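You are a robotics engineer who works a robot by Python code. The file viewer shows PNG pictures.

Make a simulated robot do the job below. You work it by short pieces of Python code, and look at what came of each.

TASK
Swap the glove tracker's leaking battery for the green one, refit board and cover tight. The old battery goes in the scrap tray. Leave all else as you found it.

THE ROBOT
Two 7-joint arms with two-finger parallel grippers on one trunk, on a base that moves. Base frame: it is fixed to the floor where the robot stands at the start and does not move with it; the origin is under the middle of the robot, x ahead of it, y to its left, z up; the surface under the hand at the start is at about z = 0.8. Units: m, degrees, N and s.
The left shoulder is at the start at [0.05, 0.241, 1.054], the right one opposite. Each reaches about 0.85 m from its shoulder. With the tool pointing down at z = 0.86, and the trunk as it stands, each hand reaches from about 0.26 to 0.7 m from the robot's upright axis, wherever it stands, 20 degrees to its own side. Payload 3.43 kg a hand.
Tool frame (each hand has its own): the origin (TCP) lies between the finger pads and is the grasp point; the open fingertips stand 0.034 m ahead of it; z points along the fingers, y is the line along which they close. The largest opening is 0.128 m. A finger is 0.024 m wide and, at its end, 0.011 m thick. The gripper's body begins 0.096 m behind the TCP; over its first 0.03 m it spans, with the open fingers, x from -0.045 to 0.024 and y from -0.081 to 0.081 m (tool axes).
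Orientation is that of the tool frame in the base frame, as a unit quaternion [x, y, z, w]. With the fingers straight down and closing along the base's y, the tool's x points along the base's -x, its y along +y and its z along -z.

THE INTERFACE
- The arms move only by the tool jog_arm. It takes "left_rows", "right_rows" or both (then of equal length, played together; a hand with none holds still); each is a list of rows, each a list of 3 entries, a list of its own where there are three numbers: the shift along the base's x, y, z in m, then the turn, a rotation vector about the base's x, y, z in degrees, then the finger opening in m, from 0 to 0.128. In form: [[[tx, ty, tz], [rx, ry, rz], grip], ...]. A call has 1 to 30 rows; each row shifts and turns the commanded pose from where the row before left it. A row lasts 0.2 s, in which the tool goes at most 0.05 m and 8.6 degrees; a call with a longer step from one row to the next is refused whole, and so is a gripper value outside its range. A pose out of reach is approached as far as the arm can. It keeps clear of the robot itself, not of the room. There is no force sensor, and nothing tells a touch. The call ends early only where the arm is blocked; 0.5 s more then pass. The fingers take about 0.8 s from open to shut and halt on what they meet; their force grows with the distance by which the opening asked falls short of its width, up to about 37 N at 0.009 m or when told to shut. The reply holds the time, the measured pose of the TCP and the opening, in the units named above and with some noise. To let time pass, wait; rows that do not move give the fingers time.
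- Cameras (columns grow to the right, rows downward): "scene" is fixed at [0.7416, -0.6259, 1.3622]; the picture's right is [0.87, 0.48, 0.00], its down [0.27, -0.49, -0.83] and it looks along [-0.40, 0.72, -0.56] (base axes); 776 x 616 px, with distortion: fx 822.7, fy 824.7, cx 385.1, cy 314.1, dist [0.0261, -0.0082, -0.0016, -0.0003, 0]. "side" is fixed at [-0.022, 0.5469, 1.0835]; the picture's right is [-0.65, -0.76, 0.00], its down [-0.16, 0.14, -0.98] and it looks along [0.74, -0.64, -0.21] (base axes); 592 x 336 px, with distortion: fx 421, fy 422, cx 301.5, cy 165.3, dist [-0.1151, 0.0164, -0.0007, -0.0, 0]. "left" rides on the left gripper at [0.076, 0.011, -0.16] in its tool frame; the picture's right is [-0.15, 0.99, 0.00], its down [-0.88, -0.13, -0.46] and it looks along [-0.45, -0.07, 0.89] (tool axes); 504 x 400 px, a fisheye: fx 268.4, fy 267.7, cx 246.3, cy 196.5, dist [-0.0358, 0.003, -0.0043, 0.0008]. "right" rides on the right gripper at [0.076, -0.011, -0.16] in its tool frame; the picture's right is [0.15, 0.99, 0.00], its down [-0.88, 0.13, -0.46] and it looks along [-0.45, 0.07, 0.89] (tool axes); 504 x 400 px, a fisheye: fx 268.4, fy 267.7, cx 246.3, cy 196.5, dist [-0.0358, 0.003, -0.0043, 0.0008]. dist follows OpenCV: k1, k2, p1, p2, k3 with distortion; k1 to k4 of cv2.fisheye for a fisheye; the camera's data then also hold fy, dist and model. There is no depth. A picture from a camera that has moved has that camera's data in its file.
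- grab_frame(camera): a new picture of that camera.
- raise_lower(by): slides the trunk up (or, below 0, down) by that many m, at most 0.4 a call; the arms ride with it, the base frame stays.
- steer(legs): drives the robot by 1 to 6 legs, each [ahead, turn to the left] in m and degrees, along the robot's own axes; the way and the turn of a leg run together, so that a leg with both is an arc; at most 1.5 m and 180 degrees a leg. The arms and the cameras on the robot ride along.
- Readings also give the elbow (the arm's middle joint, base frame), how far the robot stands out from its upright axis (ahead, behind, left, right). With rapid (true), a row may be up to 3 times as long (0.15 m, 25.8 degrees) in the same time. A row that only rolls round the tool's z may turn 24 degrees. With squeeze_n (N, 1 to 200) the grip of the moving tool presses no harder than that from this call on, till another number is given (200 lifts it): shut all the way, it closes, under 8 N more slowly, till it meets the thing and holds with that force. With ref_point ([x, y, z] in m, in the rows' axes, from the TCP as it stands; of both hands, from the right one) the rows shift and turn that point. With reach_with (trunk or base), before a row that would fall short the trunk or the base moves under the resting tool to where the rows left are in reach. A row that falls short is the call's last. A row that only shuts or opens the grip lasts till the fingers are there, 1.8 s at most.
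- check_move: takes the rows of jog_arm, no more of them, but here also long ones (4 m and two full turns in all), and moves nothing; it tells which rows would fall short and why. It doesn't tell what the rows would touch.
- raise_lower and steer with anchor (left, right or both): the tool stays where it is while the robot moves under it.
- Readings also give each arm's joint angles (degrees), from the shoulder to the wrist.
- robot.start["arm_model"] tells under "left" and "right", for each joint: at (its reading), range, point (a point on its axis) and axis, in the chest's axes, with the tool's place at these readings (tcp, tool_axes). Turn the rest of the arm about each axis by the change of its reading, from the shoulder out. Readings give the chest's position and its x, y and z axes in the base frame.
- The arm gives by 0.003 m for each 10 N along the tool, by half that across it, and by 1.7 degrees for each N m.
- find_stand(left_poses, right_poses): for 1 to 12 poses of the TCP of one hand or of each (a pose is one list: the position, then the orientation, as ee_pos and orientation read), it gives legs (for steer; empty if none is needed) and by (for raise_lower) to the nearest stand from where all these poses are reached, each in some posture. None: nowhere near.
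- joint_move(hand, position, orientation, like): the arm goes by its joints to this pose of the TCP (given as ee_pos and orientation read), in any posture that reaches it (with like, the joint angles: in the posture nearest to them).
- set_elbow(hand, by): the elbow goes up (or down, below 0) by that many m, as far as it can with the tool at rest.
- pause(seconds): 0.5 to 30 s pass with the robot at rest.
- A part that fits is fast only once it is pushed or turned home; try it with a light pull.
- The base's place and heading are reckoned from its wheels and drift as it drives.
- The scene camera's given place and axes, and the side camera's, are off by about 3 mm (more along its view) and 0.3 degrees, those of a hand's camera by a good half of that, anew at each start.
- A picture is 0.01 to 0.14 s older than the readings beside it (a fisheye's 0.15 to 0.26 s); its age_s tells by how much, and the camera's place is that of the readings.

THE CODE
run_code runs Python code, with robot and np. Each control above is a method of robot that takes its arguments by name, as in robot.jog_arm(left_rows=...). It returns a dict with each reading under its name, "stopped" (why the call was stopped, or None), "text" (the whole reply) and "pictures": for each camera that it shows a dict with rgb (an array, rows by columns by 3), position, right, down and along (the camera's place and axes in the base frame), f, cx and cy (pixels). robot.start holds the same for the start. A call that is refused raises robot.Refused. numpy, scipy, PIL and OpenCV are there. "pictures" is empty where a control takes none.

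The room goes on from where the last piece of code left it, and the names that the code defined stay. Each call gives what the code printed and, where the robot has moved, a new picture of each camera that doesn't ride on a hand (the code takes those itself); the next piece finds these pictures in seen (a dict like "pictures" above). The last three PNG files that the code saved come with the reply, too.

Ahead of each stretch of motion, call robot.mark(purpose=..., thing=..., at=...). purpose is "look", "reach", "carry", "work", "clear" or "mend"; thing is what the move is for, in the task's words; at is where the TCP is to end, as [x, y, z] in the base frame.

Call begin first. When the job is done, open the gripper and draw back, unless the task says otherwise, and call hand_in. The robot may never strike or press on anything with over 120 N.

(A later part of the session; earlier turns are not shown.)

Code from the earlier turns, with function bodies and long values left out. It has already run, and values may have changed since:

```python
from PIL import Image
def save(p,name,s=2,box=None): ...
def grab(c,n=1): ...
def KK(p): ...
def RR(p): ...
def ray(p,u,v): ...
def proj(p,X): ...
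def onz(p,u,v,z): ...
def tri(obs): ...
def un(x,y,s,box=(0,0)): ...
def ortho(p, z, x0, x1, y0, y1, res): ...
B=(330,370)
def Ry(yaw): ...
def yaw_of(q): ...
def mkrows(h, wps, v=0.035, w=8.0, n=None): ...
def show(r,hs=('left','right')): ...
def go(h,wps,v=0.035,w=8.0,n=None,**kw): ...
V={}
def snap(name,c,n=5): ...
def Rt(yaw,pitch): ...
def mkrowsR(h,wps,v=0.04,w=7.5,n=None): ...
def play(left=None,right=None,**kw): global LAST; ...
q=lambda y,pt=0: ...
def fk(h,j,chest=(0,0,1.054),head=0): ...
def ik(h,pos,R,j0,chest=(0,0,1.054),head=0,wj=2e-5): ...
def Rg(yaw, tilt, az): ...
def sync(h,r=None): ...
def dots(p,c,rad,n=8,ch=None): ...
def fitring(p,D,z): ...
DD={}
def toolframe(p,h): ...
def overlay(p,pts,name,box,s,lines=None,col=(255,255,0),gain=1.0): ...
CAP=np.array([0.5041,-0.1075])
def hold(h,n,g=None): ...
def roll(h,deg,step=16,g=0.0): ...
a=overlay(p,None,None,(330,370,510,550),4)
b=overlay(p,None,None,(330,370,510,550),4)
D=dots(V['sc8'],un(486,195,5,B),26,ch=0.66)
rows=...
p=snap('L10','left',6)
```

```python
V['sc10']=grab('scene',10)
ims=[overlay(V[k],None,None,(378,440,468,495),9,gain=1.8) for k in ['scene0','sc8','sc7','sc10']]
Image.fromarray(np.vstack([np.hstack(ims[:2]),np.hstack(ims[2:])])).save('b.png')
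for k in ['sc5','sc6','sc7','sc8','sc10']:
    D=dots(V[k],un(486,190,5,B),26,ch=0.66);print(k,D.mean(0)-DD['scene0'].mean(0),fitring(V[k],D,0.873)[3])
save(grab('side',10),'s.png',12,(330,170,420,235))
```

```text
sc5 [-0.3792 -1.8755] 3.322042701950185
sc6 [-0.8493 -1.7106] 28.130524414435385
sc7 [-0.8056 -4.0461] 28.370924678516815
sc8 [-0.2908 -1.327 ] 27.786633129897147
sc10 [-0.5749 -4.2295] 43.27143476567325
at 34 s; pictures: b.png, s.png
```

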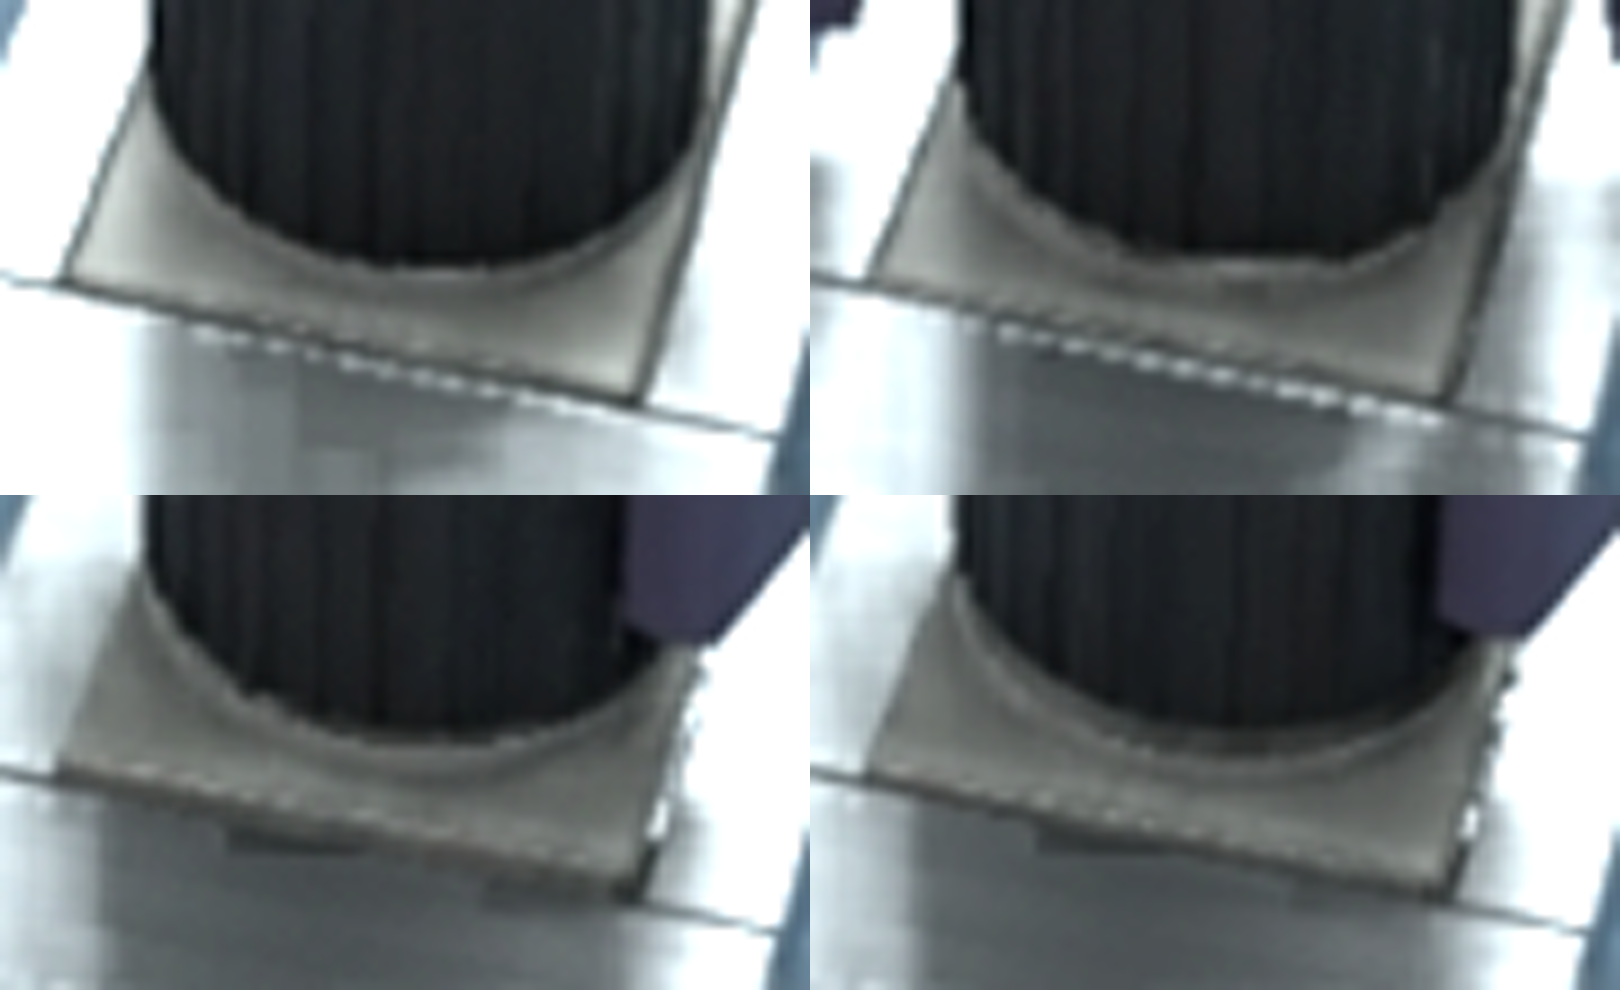

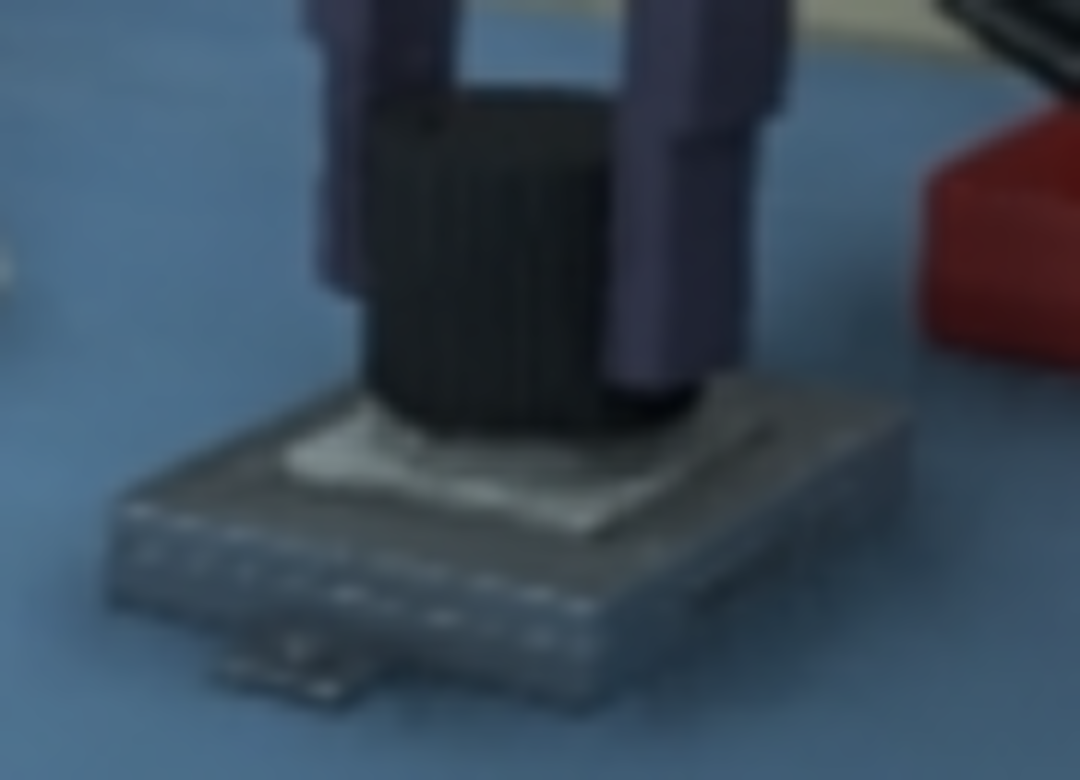

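```python
r=play(left=[[[-0.0006,-0.0005,0.003],[0,0,0],0.0]]+hold('left',2))
V['sc11']=grab('scene',10)
ims=[overlay(V[k],None,None,(378,440,468,495),9,gain=1.8) for k in ['scene0','sc11','sc7','sc10']]
Image.fromarray(np.vstack([np.hstack(ims[:2]),np.hstack(ims[2:])])).save('b.png')
for k in ['sc11']:
    D=dots(V[k],un(486,180,5,B),26,ch=0.66);print(k,D.mean(0)-DD['scene0'].mean(0),fitring(V[k],D,0.873)[3])
```

```text
t 35.1 stopped None chest [0.0952, 0.0011, 1.0539]
  left [0.5052, -0.1063, 0.8774] yaw/tilt [-93.97   0.41] w 0.0568 cmd [ 0.5031 -0.1085  0.8774] 266.0 j [111.2, -7.8, -104.0, 76.1, -65.3, 79.9, 165.1]
sc11 [-0.6096 -6.8225] 43.28619116983376
at 35 s; pictures: scene, side, b.png
```

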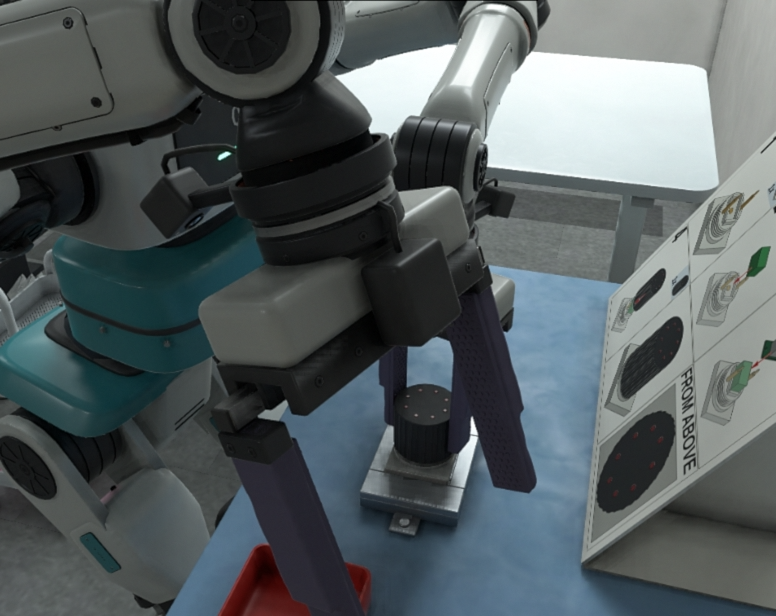

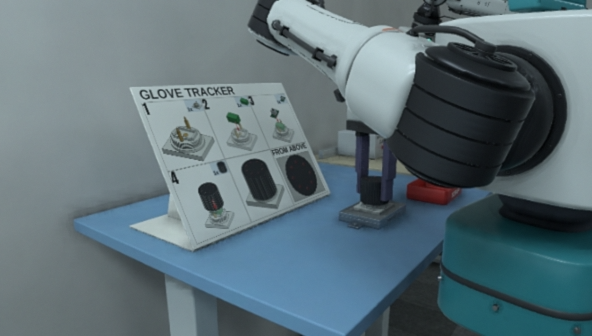

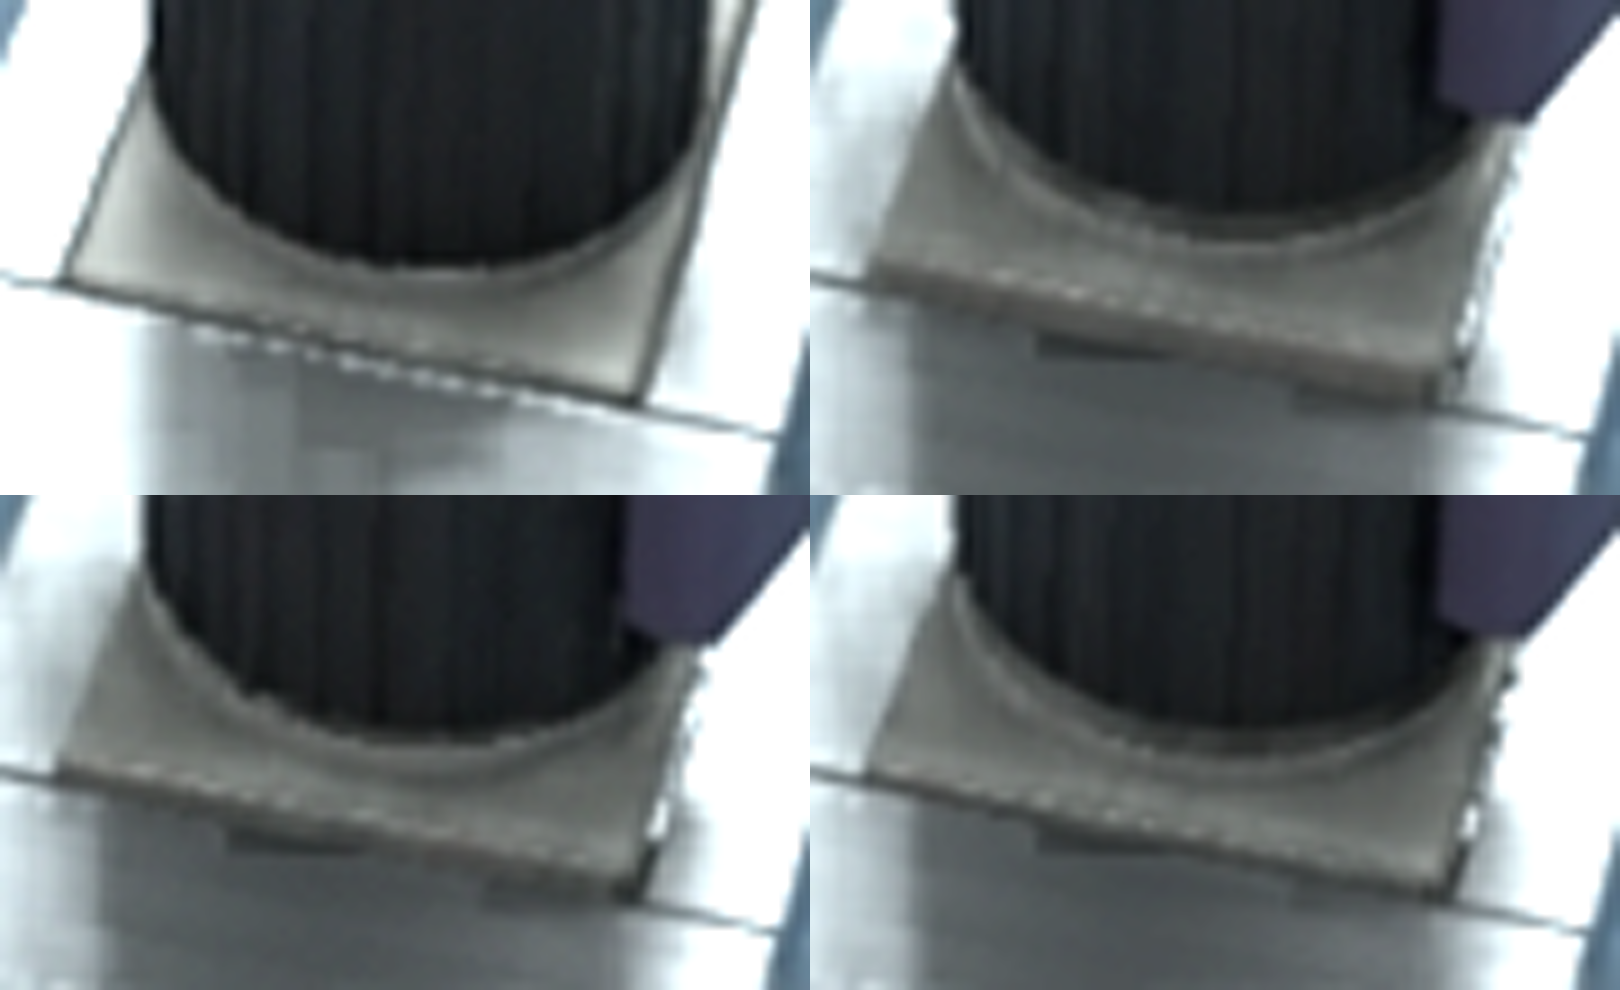

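```python
robot.mark(purpose='work',thing='cover',at=[*CAP,0.873])
play(left=[[[0.0003,0.0003,-0.003],[0,0,0],0.0]]*2+hold('left',1))
r=play(left=hold('left',1,0.076)+roll('left',-330,23,0.076))
V['sc12']=grab('scene',6)
r=play(left=hold('left',1,0.0))
r=play(left=[[[0,0,0.0015],[0,0,8],0.0]]*2+roll('left',154,20)+hold('left',1))
V['sc13']=grab('scene',10)
ims=[overlay(V[k],None,None,(378,440,468,495),9,gain=1.8) for k in ['scene0','sc12','sc13','sc10']]
Image.fromarray(np.vstack([np.hstack(ims[:2]),np.hstack(ims[2:])])).save('b.png')
for k in ['sc12','sc13']:
    D=dots(V[k],un(486,185,5,B),26,ch=0.66);print(k,D.mean(0)-DD['scene0'].mean(0),fitring(V[k],D,0.873)[3])
```

```text
t 35.8 stopped None chest [0.095, 0.0013, 1.0539]
  left [0.5044, -0.1072, 0.873] yaw/tilt [-93.97   0.41] w 0.0568 cmd [ 0.5037 -0.1079  0.8714] 266.0 j [110.8, -7.9, -104.4, 76.2, -65.5, 79.5, 165.1]
t 40.2 stopped None chest [0.0949, 0.0011, 1.0539]
  left [0.5055, -0.1066, 0.8723] yaw/tilt [-64.01   0.47] w 0.0759 cmd [ 0.5037 -0.1079  0.8714] -64.0 j [95.7, -6.4, -86.7, 76.0, -84.8, 94.2, -161.3]
t 41.7 stopped None chest [0.0949, 0.0011, 1.0539]
  left [0.5056, -0.1066, 0.8723] yaw/tilt [-64.01   0.46] w 0.0567 cmd [ 0.5037 -0.1079  0.8714] -64.0 j [95.7, -6.4, -86.7, 75.9, -84.8, 94.2, -161.3]
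t 44.3 stopped None chest [0.0951, -0.0005, 1.0525]
  left [0.5059, -0.1083, 0.8768] yaw/tilt [106.01   0.98] w 0.0567 cmd [ 0.5037 -0.1079  0.8744] 106.0 j [101.8, -5.8, -92.7, 76.9, -78.1, 88.0, 8.5]
sc12 [-0.4808 -2.8543] 43.24797236821226
sc13 [ 2.4659 -2.8319] 15.74870106643391
at 44 s; pictures: scene, side, b.png
```

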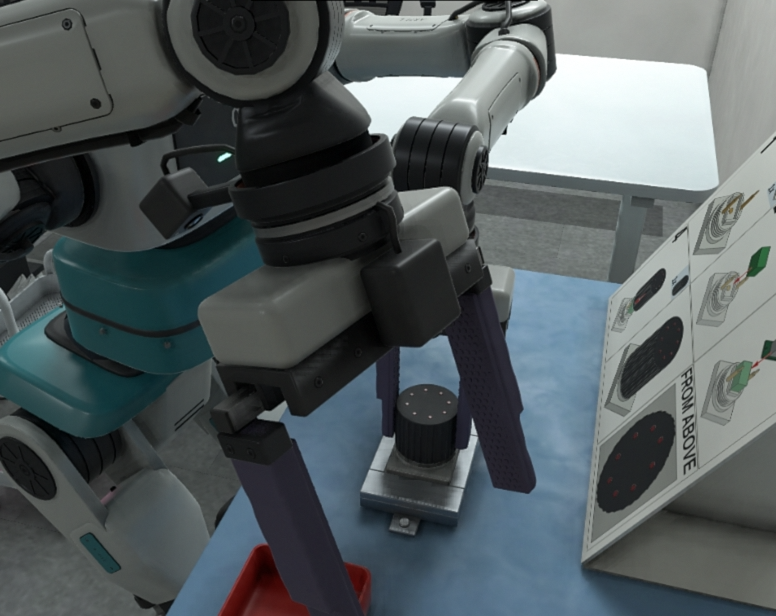

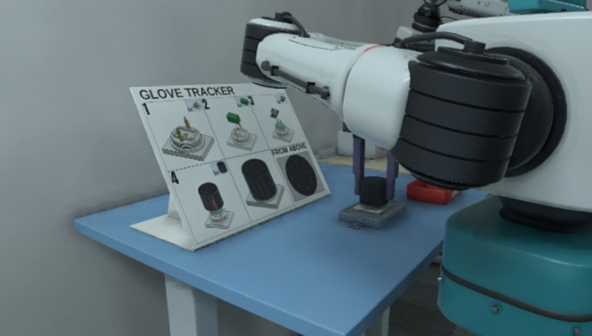

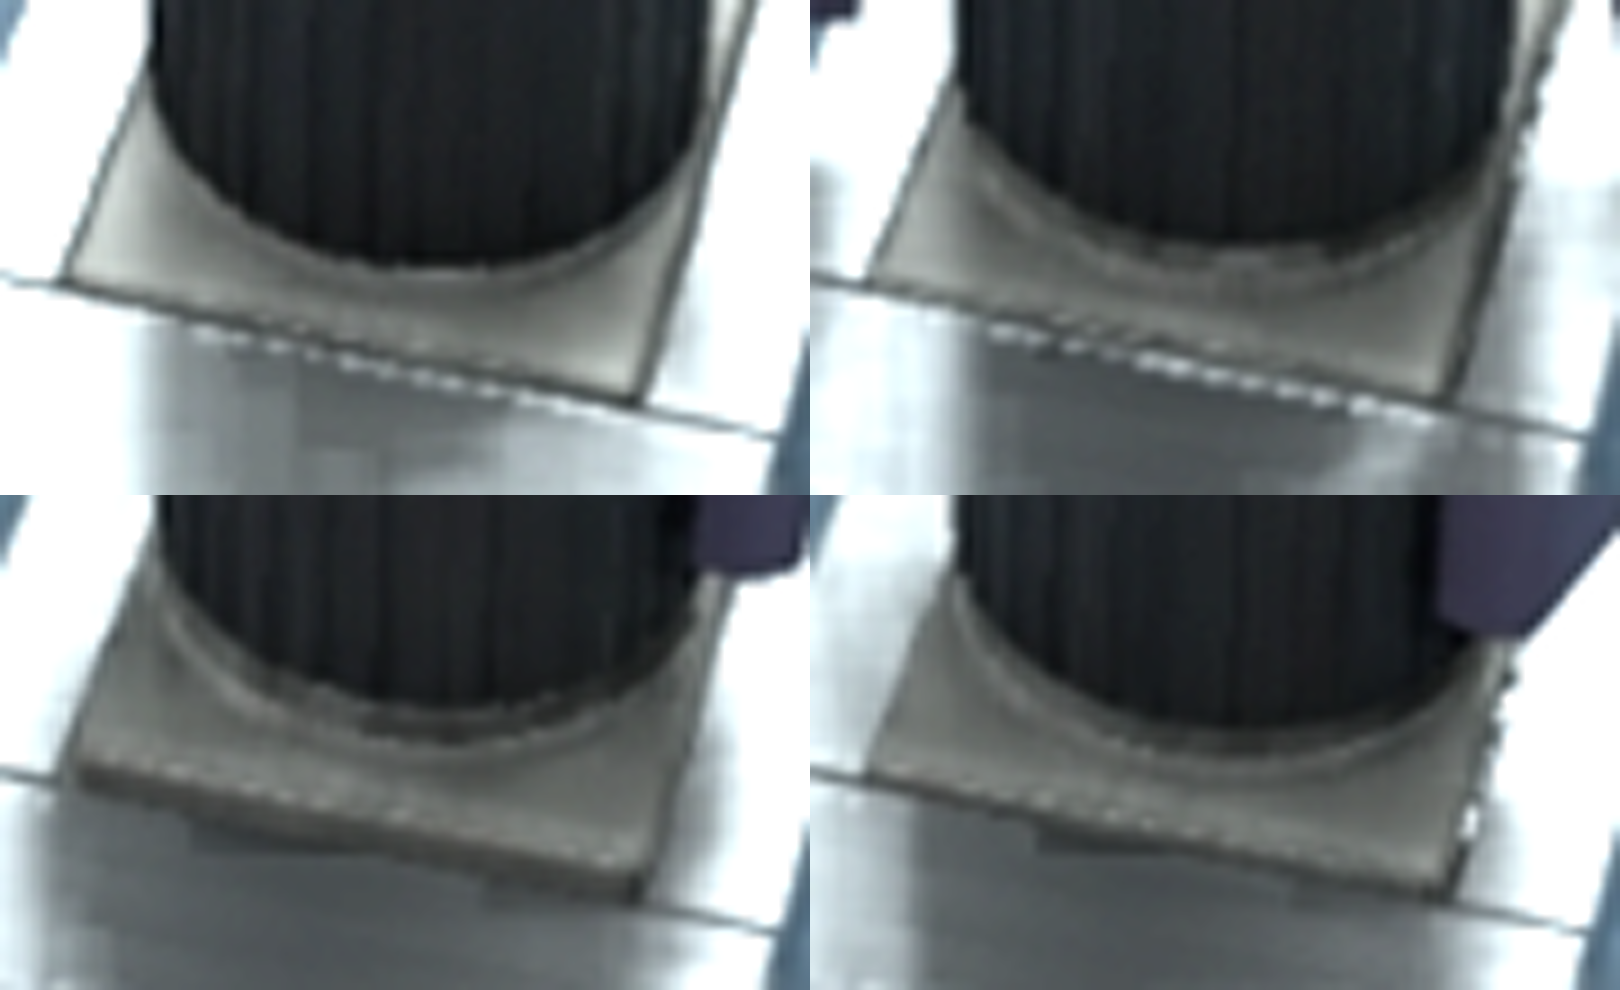

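```python
r=play(left=[[[-0.0005,0,-0.001],[0,0,6],0.0]]+roll('left',154,20)+hold('left',2))
V['sc14']=grab('scene',10)
ims=[overlay(V[k],None,None,(378,440,468,495),9,gain=1.8) for k in ['scene0','sc12','sc13','sc14']]
Image.fromarray(np.vstack([np.hstack(ims[:2]),np.hstack(ims[2:])])).save('b.png')
for k in ['sc13','sc14']:
    D=dots(V[k],un(486,172,5,B),26,ch=0.7);print(k,D.mean(0)-DD['scene0'].mean(0),fitring(V[k],D,0.873)[2:])
```

```text
t 46.7 stopped None chest [0.0949, 0.0, 1.0525]
  left [0.5037, -0.1062, 0.8738] yaw/tilt [-93.89   0.46] w 0.0567 cmd [ 0.5032 -0.1079  0.8734] 266.0 j [110.9, -7.5, -103.8, 76.8, -66.1, 79.8, 165.7]
sc13 [ 0.9975 -6.8716] (np.float64(9.947005811275508e-05), np.float64(32.266643089812305))
sc14 [-0.7397 -5.7351] (np.float64(0.00015457752105247318), np.float64(13.691753770395032))
at 47 s; pictures: scene, side, b.png
```

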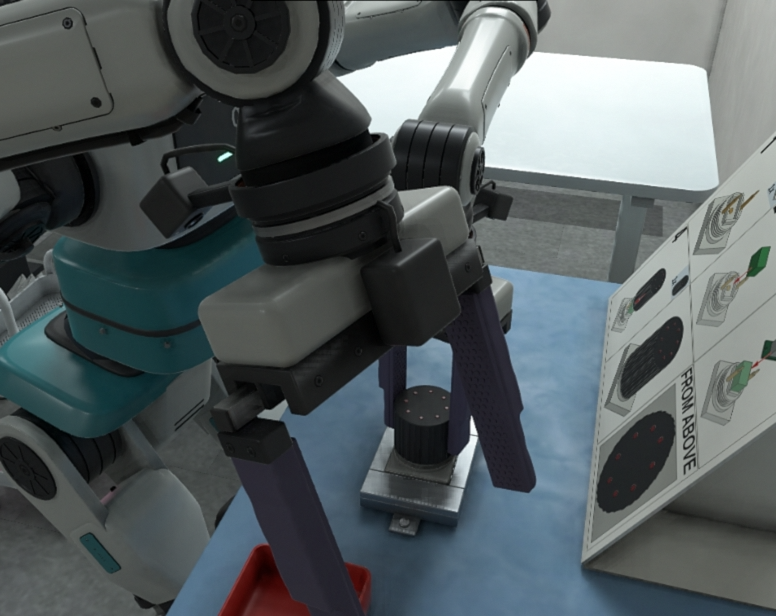

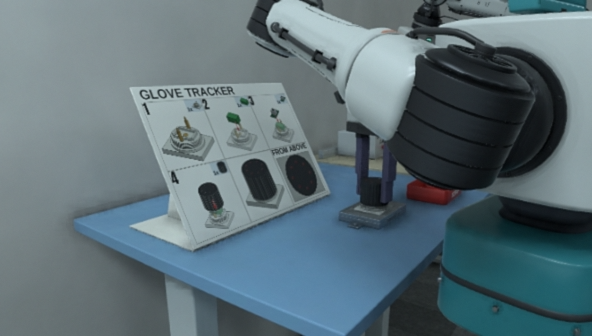

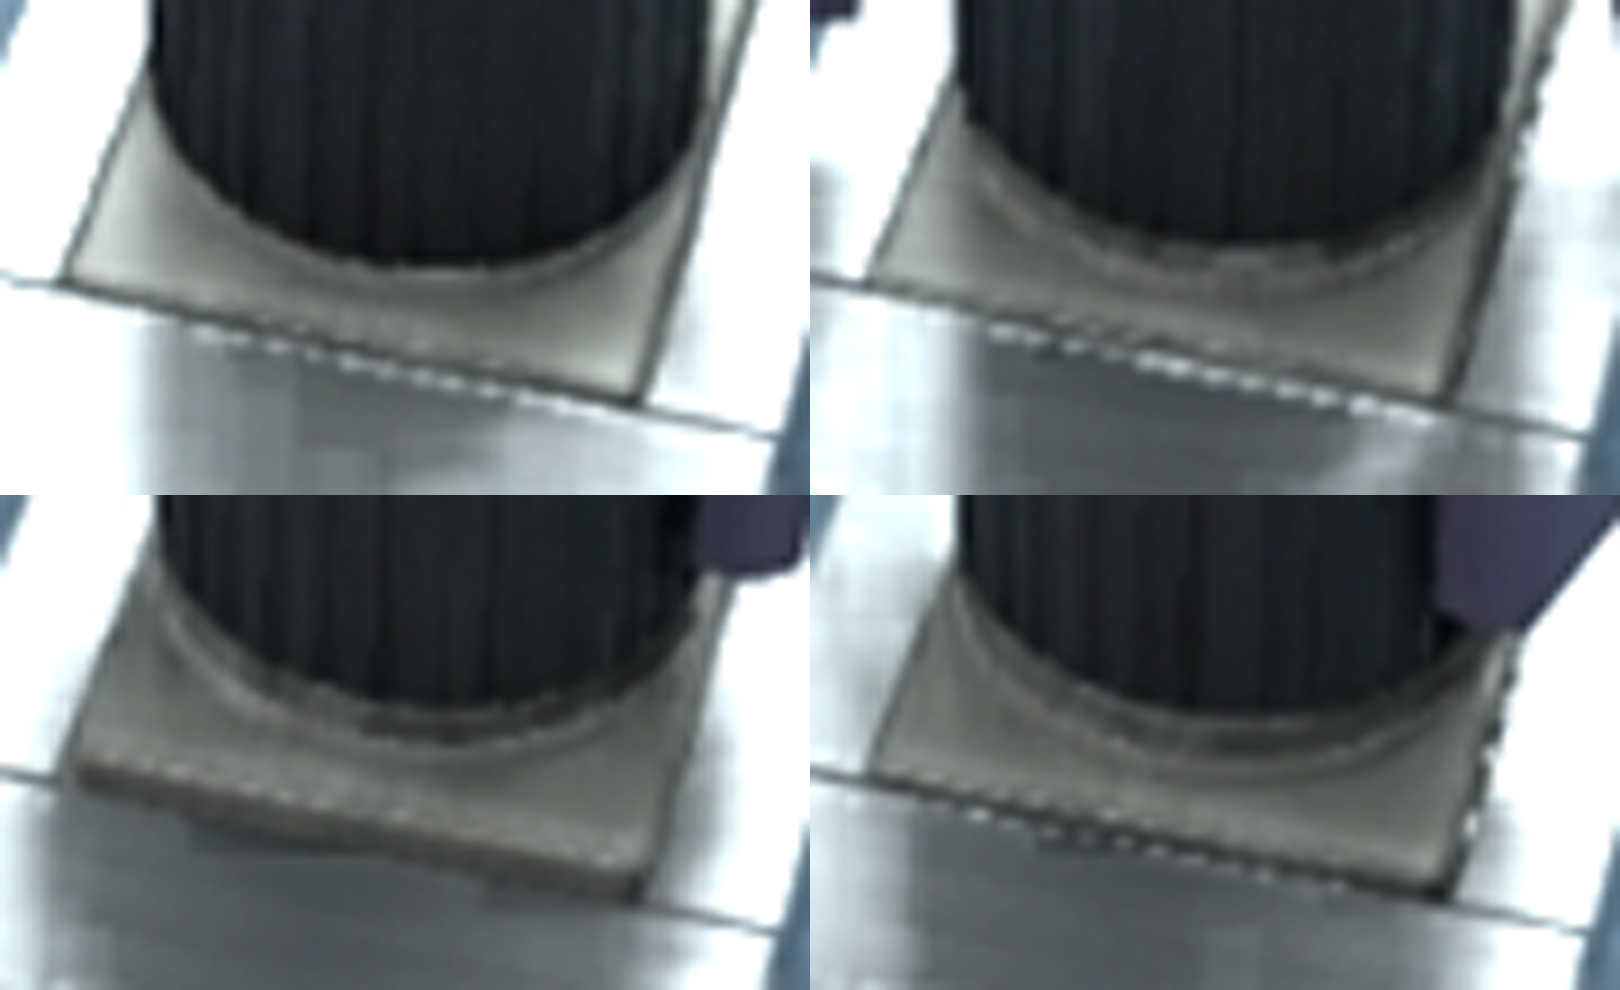

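```python
r=play(left=[[[0.0005,-0.0003,-0.0015],[0,0,0],0.0]]+hold('left',1,0.076)+roll('left',-330,23,0.076))
V['sc15']=grab('scene',6)
r=play(left=hold('left',1,0.0))
r=play(left=[[[0,0,0.001],[0,0,8],0.0]]*2+roll('left',151,20)+hold('left',2))
V['sc16']=grab('scene',10)
ims=[overlay(V[k],None,None,(378,440,468,495),9,gain=1.8) for k in ['scene0','sc15','sc16','sc14']]
Image.fromarray(np.vstack([np.hstack(ims[:2]),np.hstack(ims[2:])])).save('b.png')
for k in ['sc15','sc16']:
    D=dots(V[k],un(486,172,5,B),26,ch=0.7);print(k,D.mean(0)-DD['scene0'].mean(0),fitring(V[k],D,0.873)[2:])
```

```text
t 51.1 stopped None chest [0.0948, 0.0, 1.0525]
  left [0.5039, -0.1066, 0.8732] yaw/tilt [-64.01   0.16] w 0.0759 cmd [ 0.5037 -0.1082  0.8719] -64.0 j [95.8, -6.4, -86.3, 76.2, -85.0, 94.4, -161.1]
t 52.3 stopped None chest [0.0948, 0.0, 1.0525]
  left [0.504, -0.1066, 0.8732] yaw/tilt [-64.01   0.11] w 0.0564 cmd [ 0.5037 -0.1082  0.8719] -64.0 j [95.8, -6.3, -86.3, 76.2, -85.0, 94.3, -161.0]
t 55.0 stopped None chest [0.0954, 0.0001, 1.0547]
  left [0.5045, -0.1074, 0.8733] yaw/tilt [103.23   0.23] w 0.0565 cmd [ 0.5037 -0.1082  0.8739] 103.0 j [100.8, -6.1, -92.2, 76.8, -79.0, 88.9, 5.9]
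sc15 [-0.2474 -4.8927] (np.float64(5.74262541567079e-05), np.float64(13.606552105039746))
sc16 [-0.2575 -6.9315] (np.float64(7.982999326099783e-05), np.float64(0.5788204790447544))
at 55 s; pictures: scene, side, b.png
```

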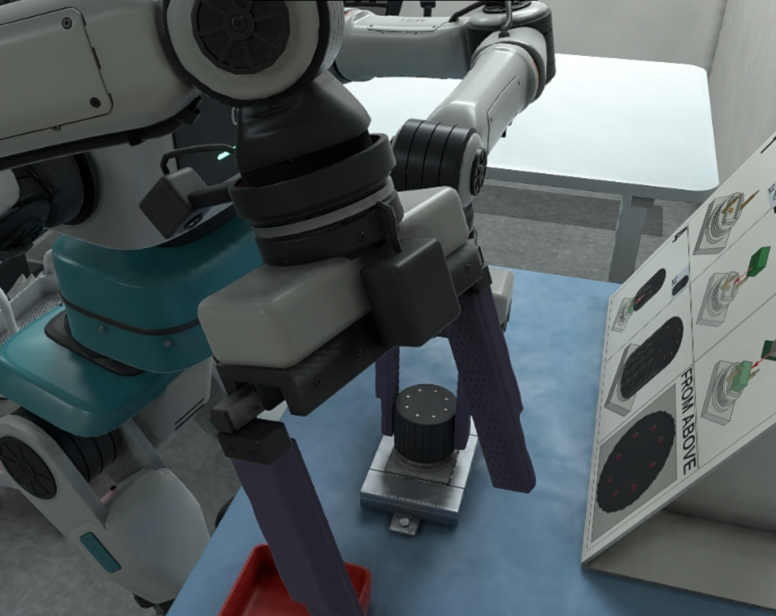

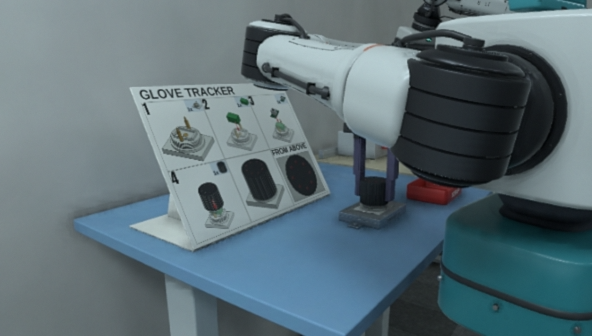

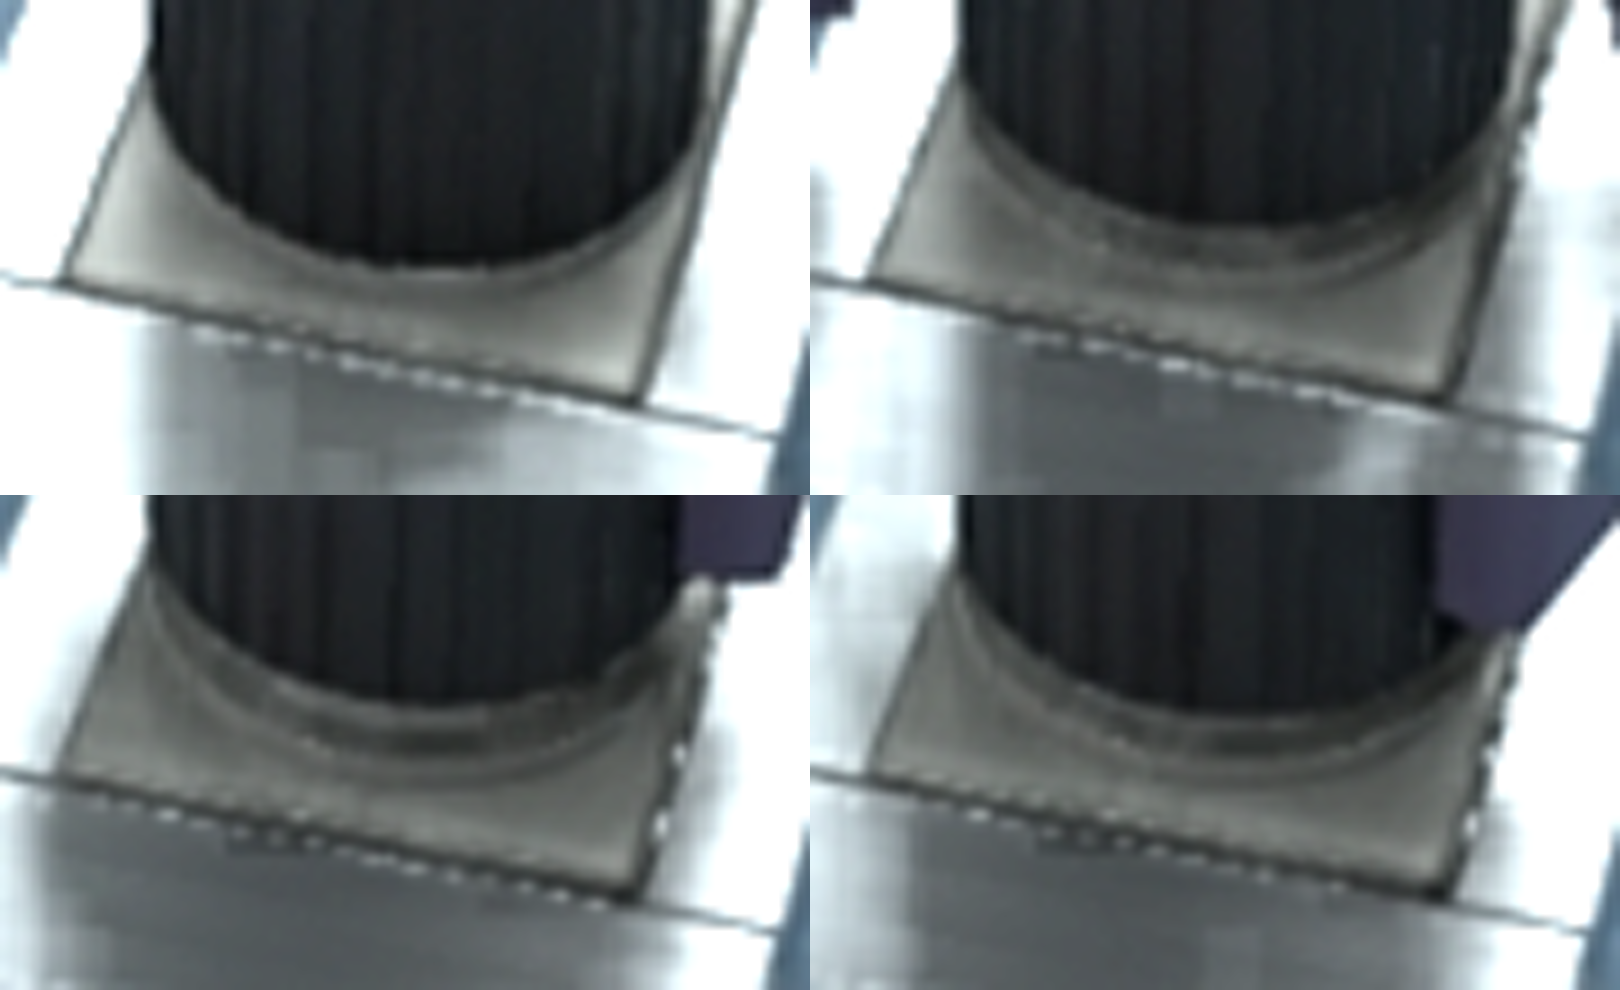

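```python
r=play(left=[[[0,0,0.0025],[0,0,0],0.0]]+hold('left',2))
V['sc17']=grab('scene',10)
ims=[overlay(V[k],None,None,(378,440,468,495),9,gain=1.8) for k in ['scene0','sc15','sc16','sc17']]
Image.fromarray(np.vstack([np.hstack(ims[:2]),np.hstack(ims[2:])])).save('b.png')
for k in ['sc17']:
    D=dots(V[k],un(486,160,5,B),26,ch=0.7);print(k,D.mean(0)-DD['scene0'].mean(0),fitring(V[k],D,0.873)[2:])
```

```text
t 55.7 stopped None chest [0.0953, 0.0003, 1.0547]
  left [0.5042, -0.1056, 0.8777] yaw/tilt [102.91   0.16] w 0.0565 cmd [ 0.5037 -0.1082  0.8764] 103.0 j [101.0, -6.2, -92.0, 76.5, -78.6, 89.5, 5.4]
sc17 [  0.0202 -10.2689] (np.float64(5.0580460069741215e-05), np.float64(0.41307751191028785))
at 56 s; pictures: scene, side, b.png
```

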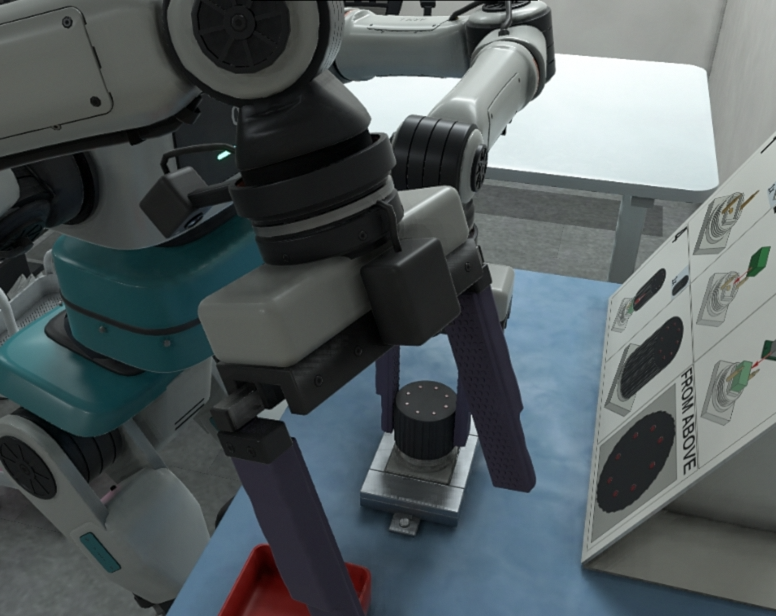

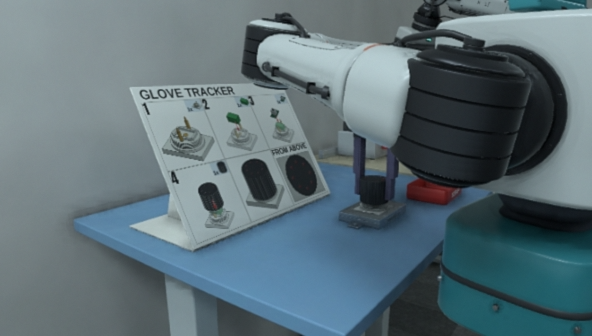

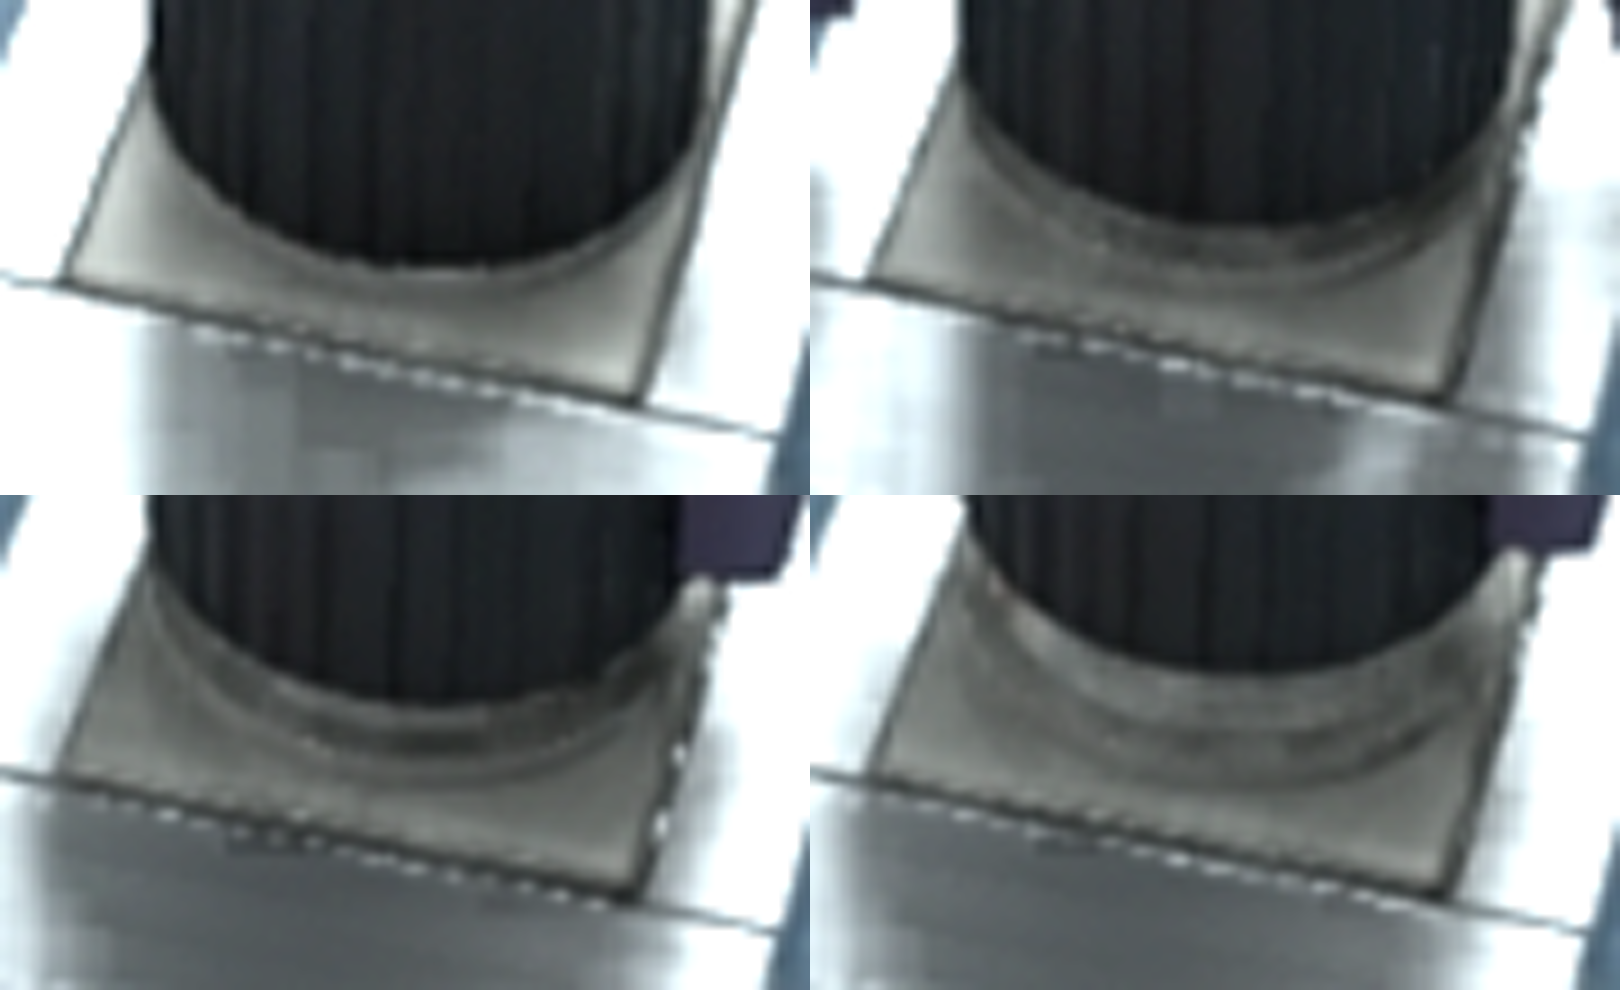

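```python
p=V['scene0']; c0=fitring(p,DD['scene0'],0.871)[0]; dv=p['position'][:2]-c0[:2]; dv/=np.linalg.norm(dv)
for z in (0.870,0.826,0.824,0.822): print(z,(proj(p,[*(c0[:2]+0.029*dv),z])[0]-B+.5)*5-.5)
for nm,obs in {'tab corner a':[(V['L2'],*un(676,238,2.5)),(V['L4'],*un(597,154,2.5)),(V['L10'],*un(474,198,2.5))],'tab corner b':[(V['L2'],*un(706,270,2.5)),(V['L4'],*un(668,158,2.5)),(V['L10'],*un(534,169,2.5))],
   'fix':[(V['L2'],*un(720,355,2.5)),(V['L4'],*un(769,237,2.5)),(V['L10'],*un(654,182,2.5))],
   'card':[(V['L2'],*un(654,638,2.5)),(V['L5'],*un(197,275,2.5)),(V['L10'],*un(1023,420,2.5))]}.items(): print(nm,tri(obs))
CAPREST=np.array([0.46,0.05])
robot.mark(purpose='carry',thing='cover',at=[*CAPREST,0.845])
R=Ry(103)
r=play(left=mkrowsR('left',[([0.504,-0.108,0.90],R,0)],v=0.01)[:-1]+mkrowsR('left',[([0.504,-0.108,0.90],R,0)],v=0.01)[-1:])
V['sc18']=grab('scene',4);save(V['sc18'],'b.png',5,(330,350,510,530))
```

```text
0.87 [480.2922 312.7332]
0.826 [473.5893 493.9499]
0.824 [473.2954 501.9047]
0.822 [473.0025 509.8359]
tab corner a (array([ 0.4735, -0.0258,  0.8034]), [array([-0.3,  0.3]), array([-0.1, -1.1]), array([0.3, 0.4])])
tab corner b (array([ 0.4955, -0.0205,  0.7986]), [array([0.1, 0.5]), array([-1.1, -0.5]), array([ 0.4, -0.3])])
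fix (array([ 0.5338, -0.0348,  0.8115]), [array([0.4, 0.6]), array([-1.2, -0.8]), array([0.5, 0.4])])
card (array([ 0.667 , -0.1452,  0.8127]), [array([ 0.6, -0.3]), array([ 0.7, -0.3]), array([0.7, 1. ])])
t 56.8 stopped None chest [0.0953, 0.0003, 1.0547]
  left [0.5041, -0.1068, 0.9009] yaw/tilt [102.82   0.16] w 0.0565 cmd [ 0.504 -0.108  0.9  ] 103.0 j [103.1, -6.3, -90.2, 75.4, -77.1, 91.7, 4.8]
at 57 s; pictures: scene, side, b.png
```

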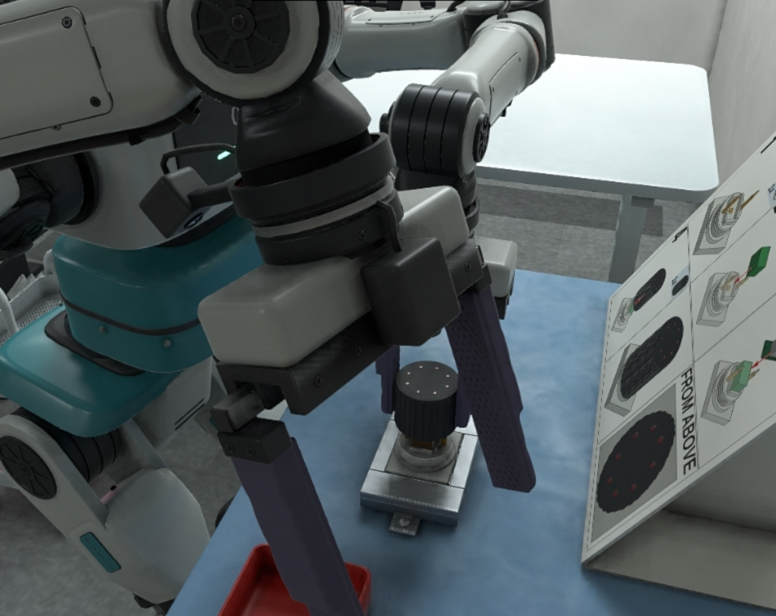

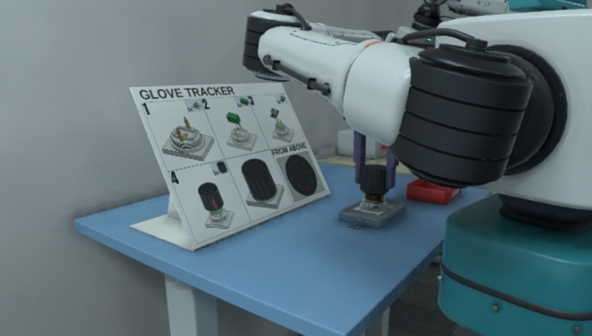

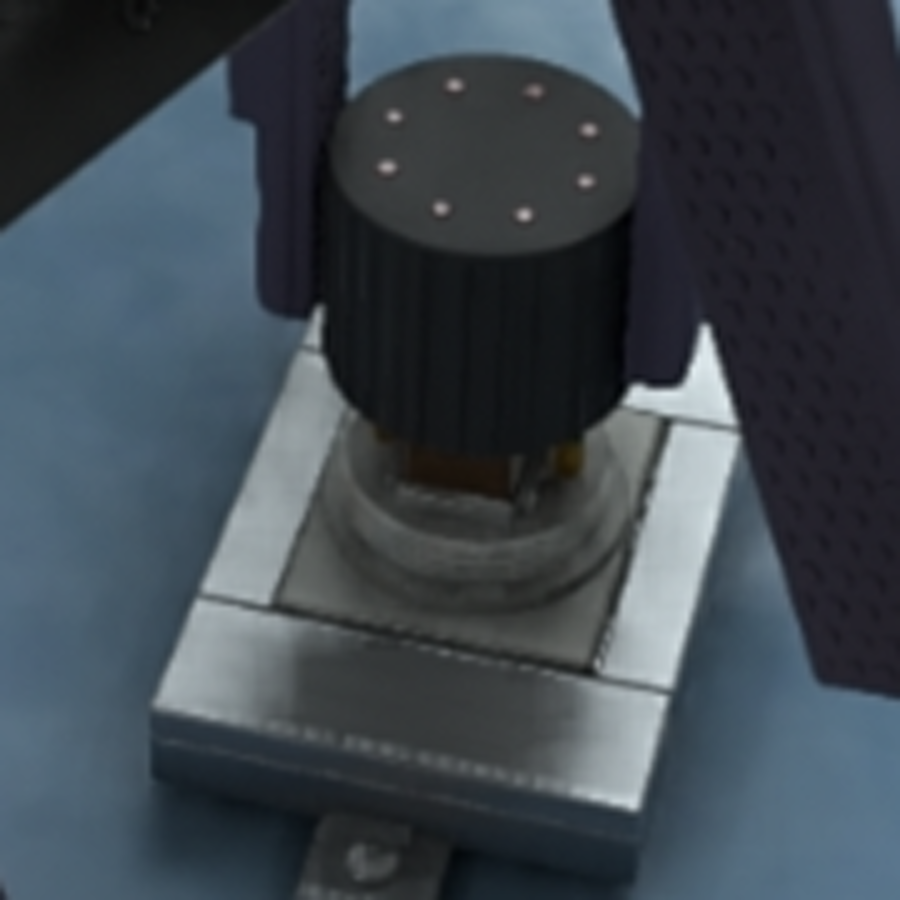

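```python
rows=mkrowsR('left',[([0.504,-0.108,0.93],Ry(103),0),([0.495,-0.07,0.935],Ry(80),0),([0.468,0.025,0.91],Ry(25),0),([*CAPREST,0.865],Ry(13),0)],v=0.03)
print(len(rows),robot.check_move(left_rows=rows)['text'])
rows+=[[[0,0,-d],[0,0,0],0.0] for d in (0.01,0.008,0.004,0.003)]+hold('left',2)
r=play(left=rows)
V['sc19']=grab('scene',10);save(V['sc19'],'b.png',8,(370,390,490,500))
p=snap('L19','left',6);save(p,'l.png',2.5)
```

```text
15 every row is in reach
t 61.1 stopped None chest [0.0941, 0.0001, 1.0529]
  left [0.4608, 0.0525, 0.8447] yaw/tilt [12.97  0.11] w 0.0565 cmd [0.46 0.05 0.84] 13.0 j [92.4, 24.4, -87.5, 113.2, -86.6, 92.2, -78.0]
at 61 s; pictures: scene, side, b.png, l.png
```

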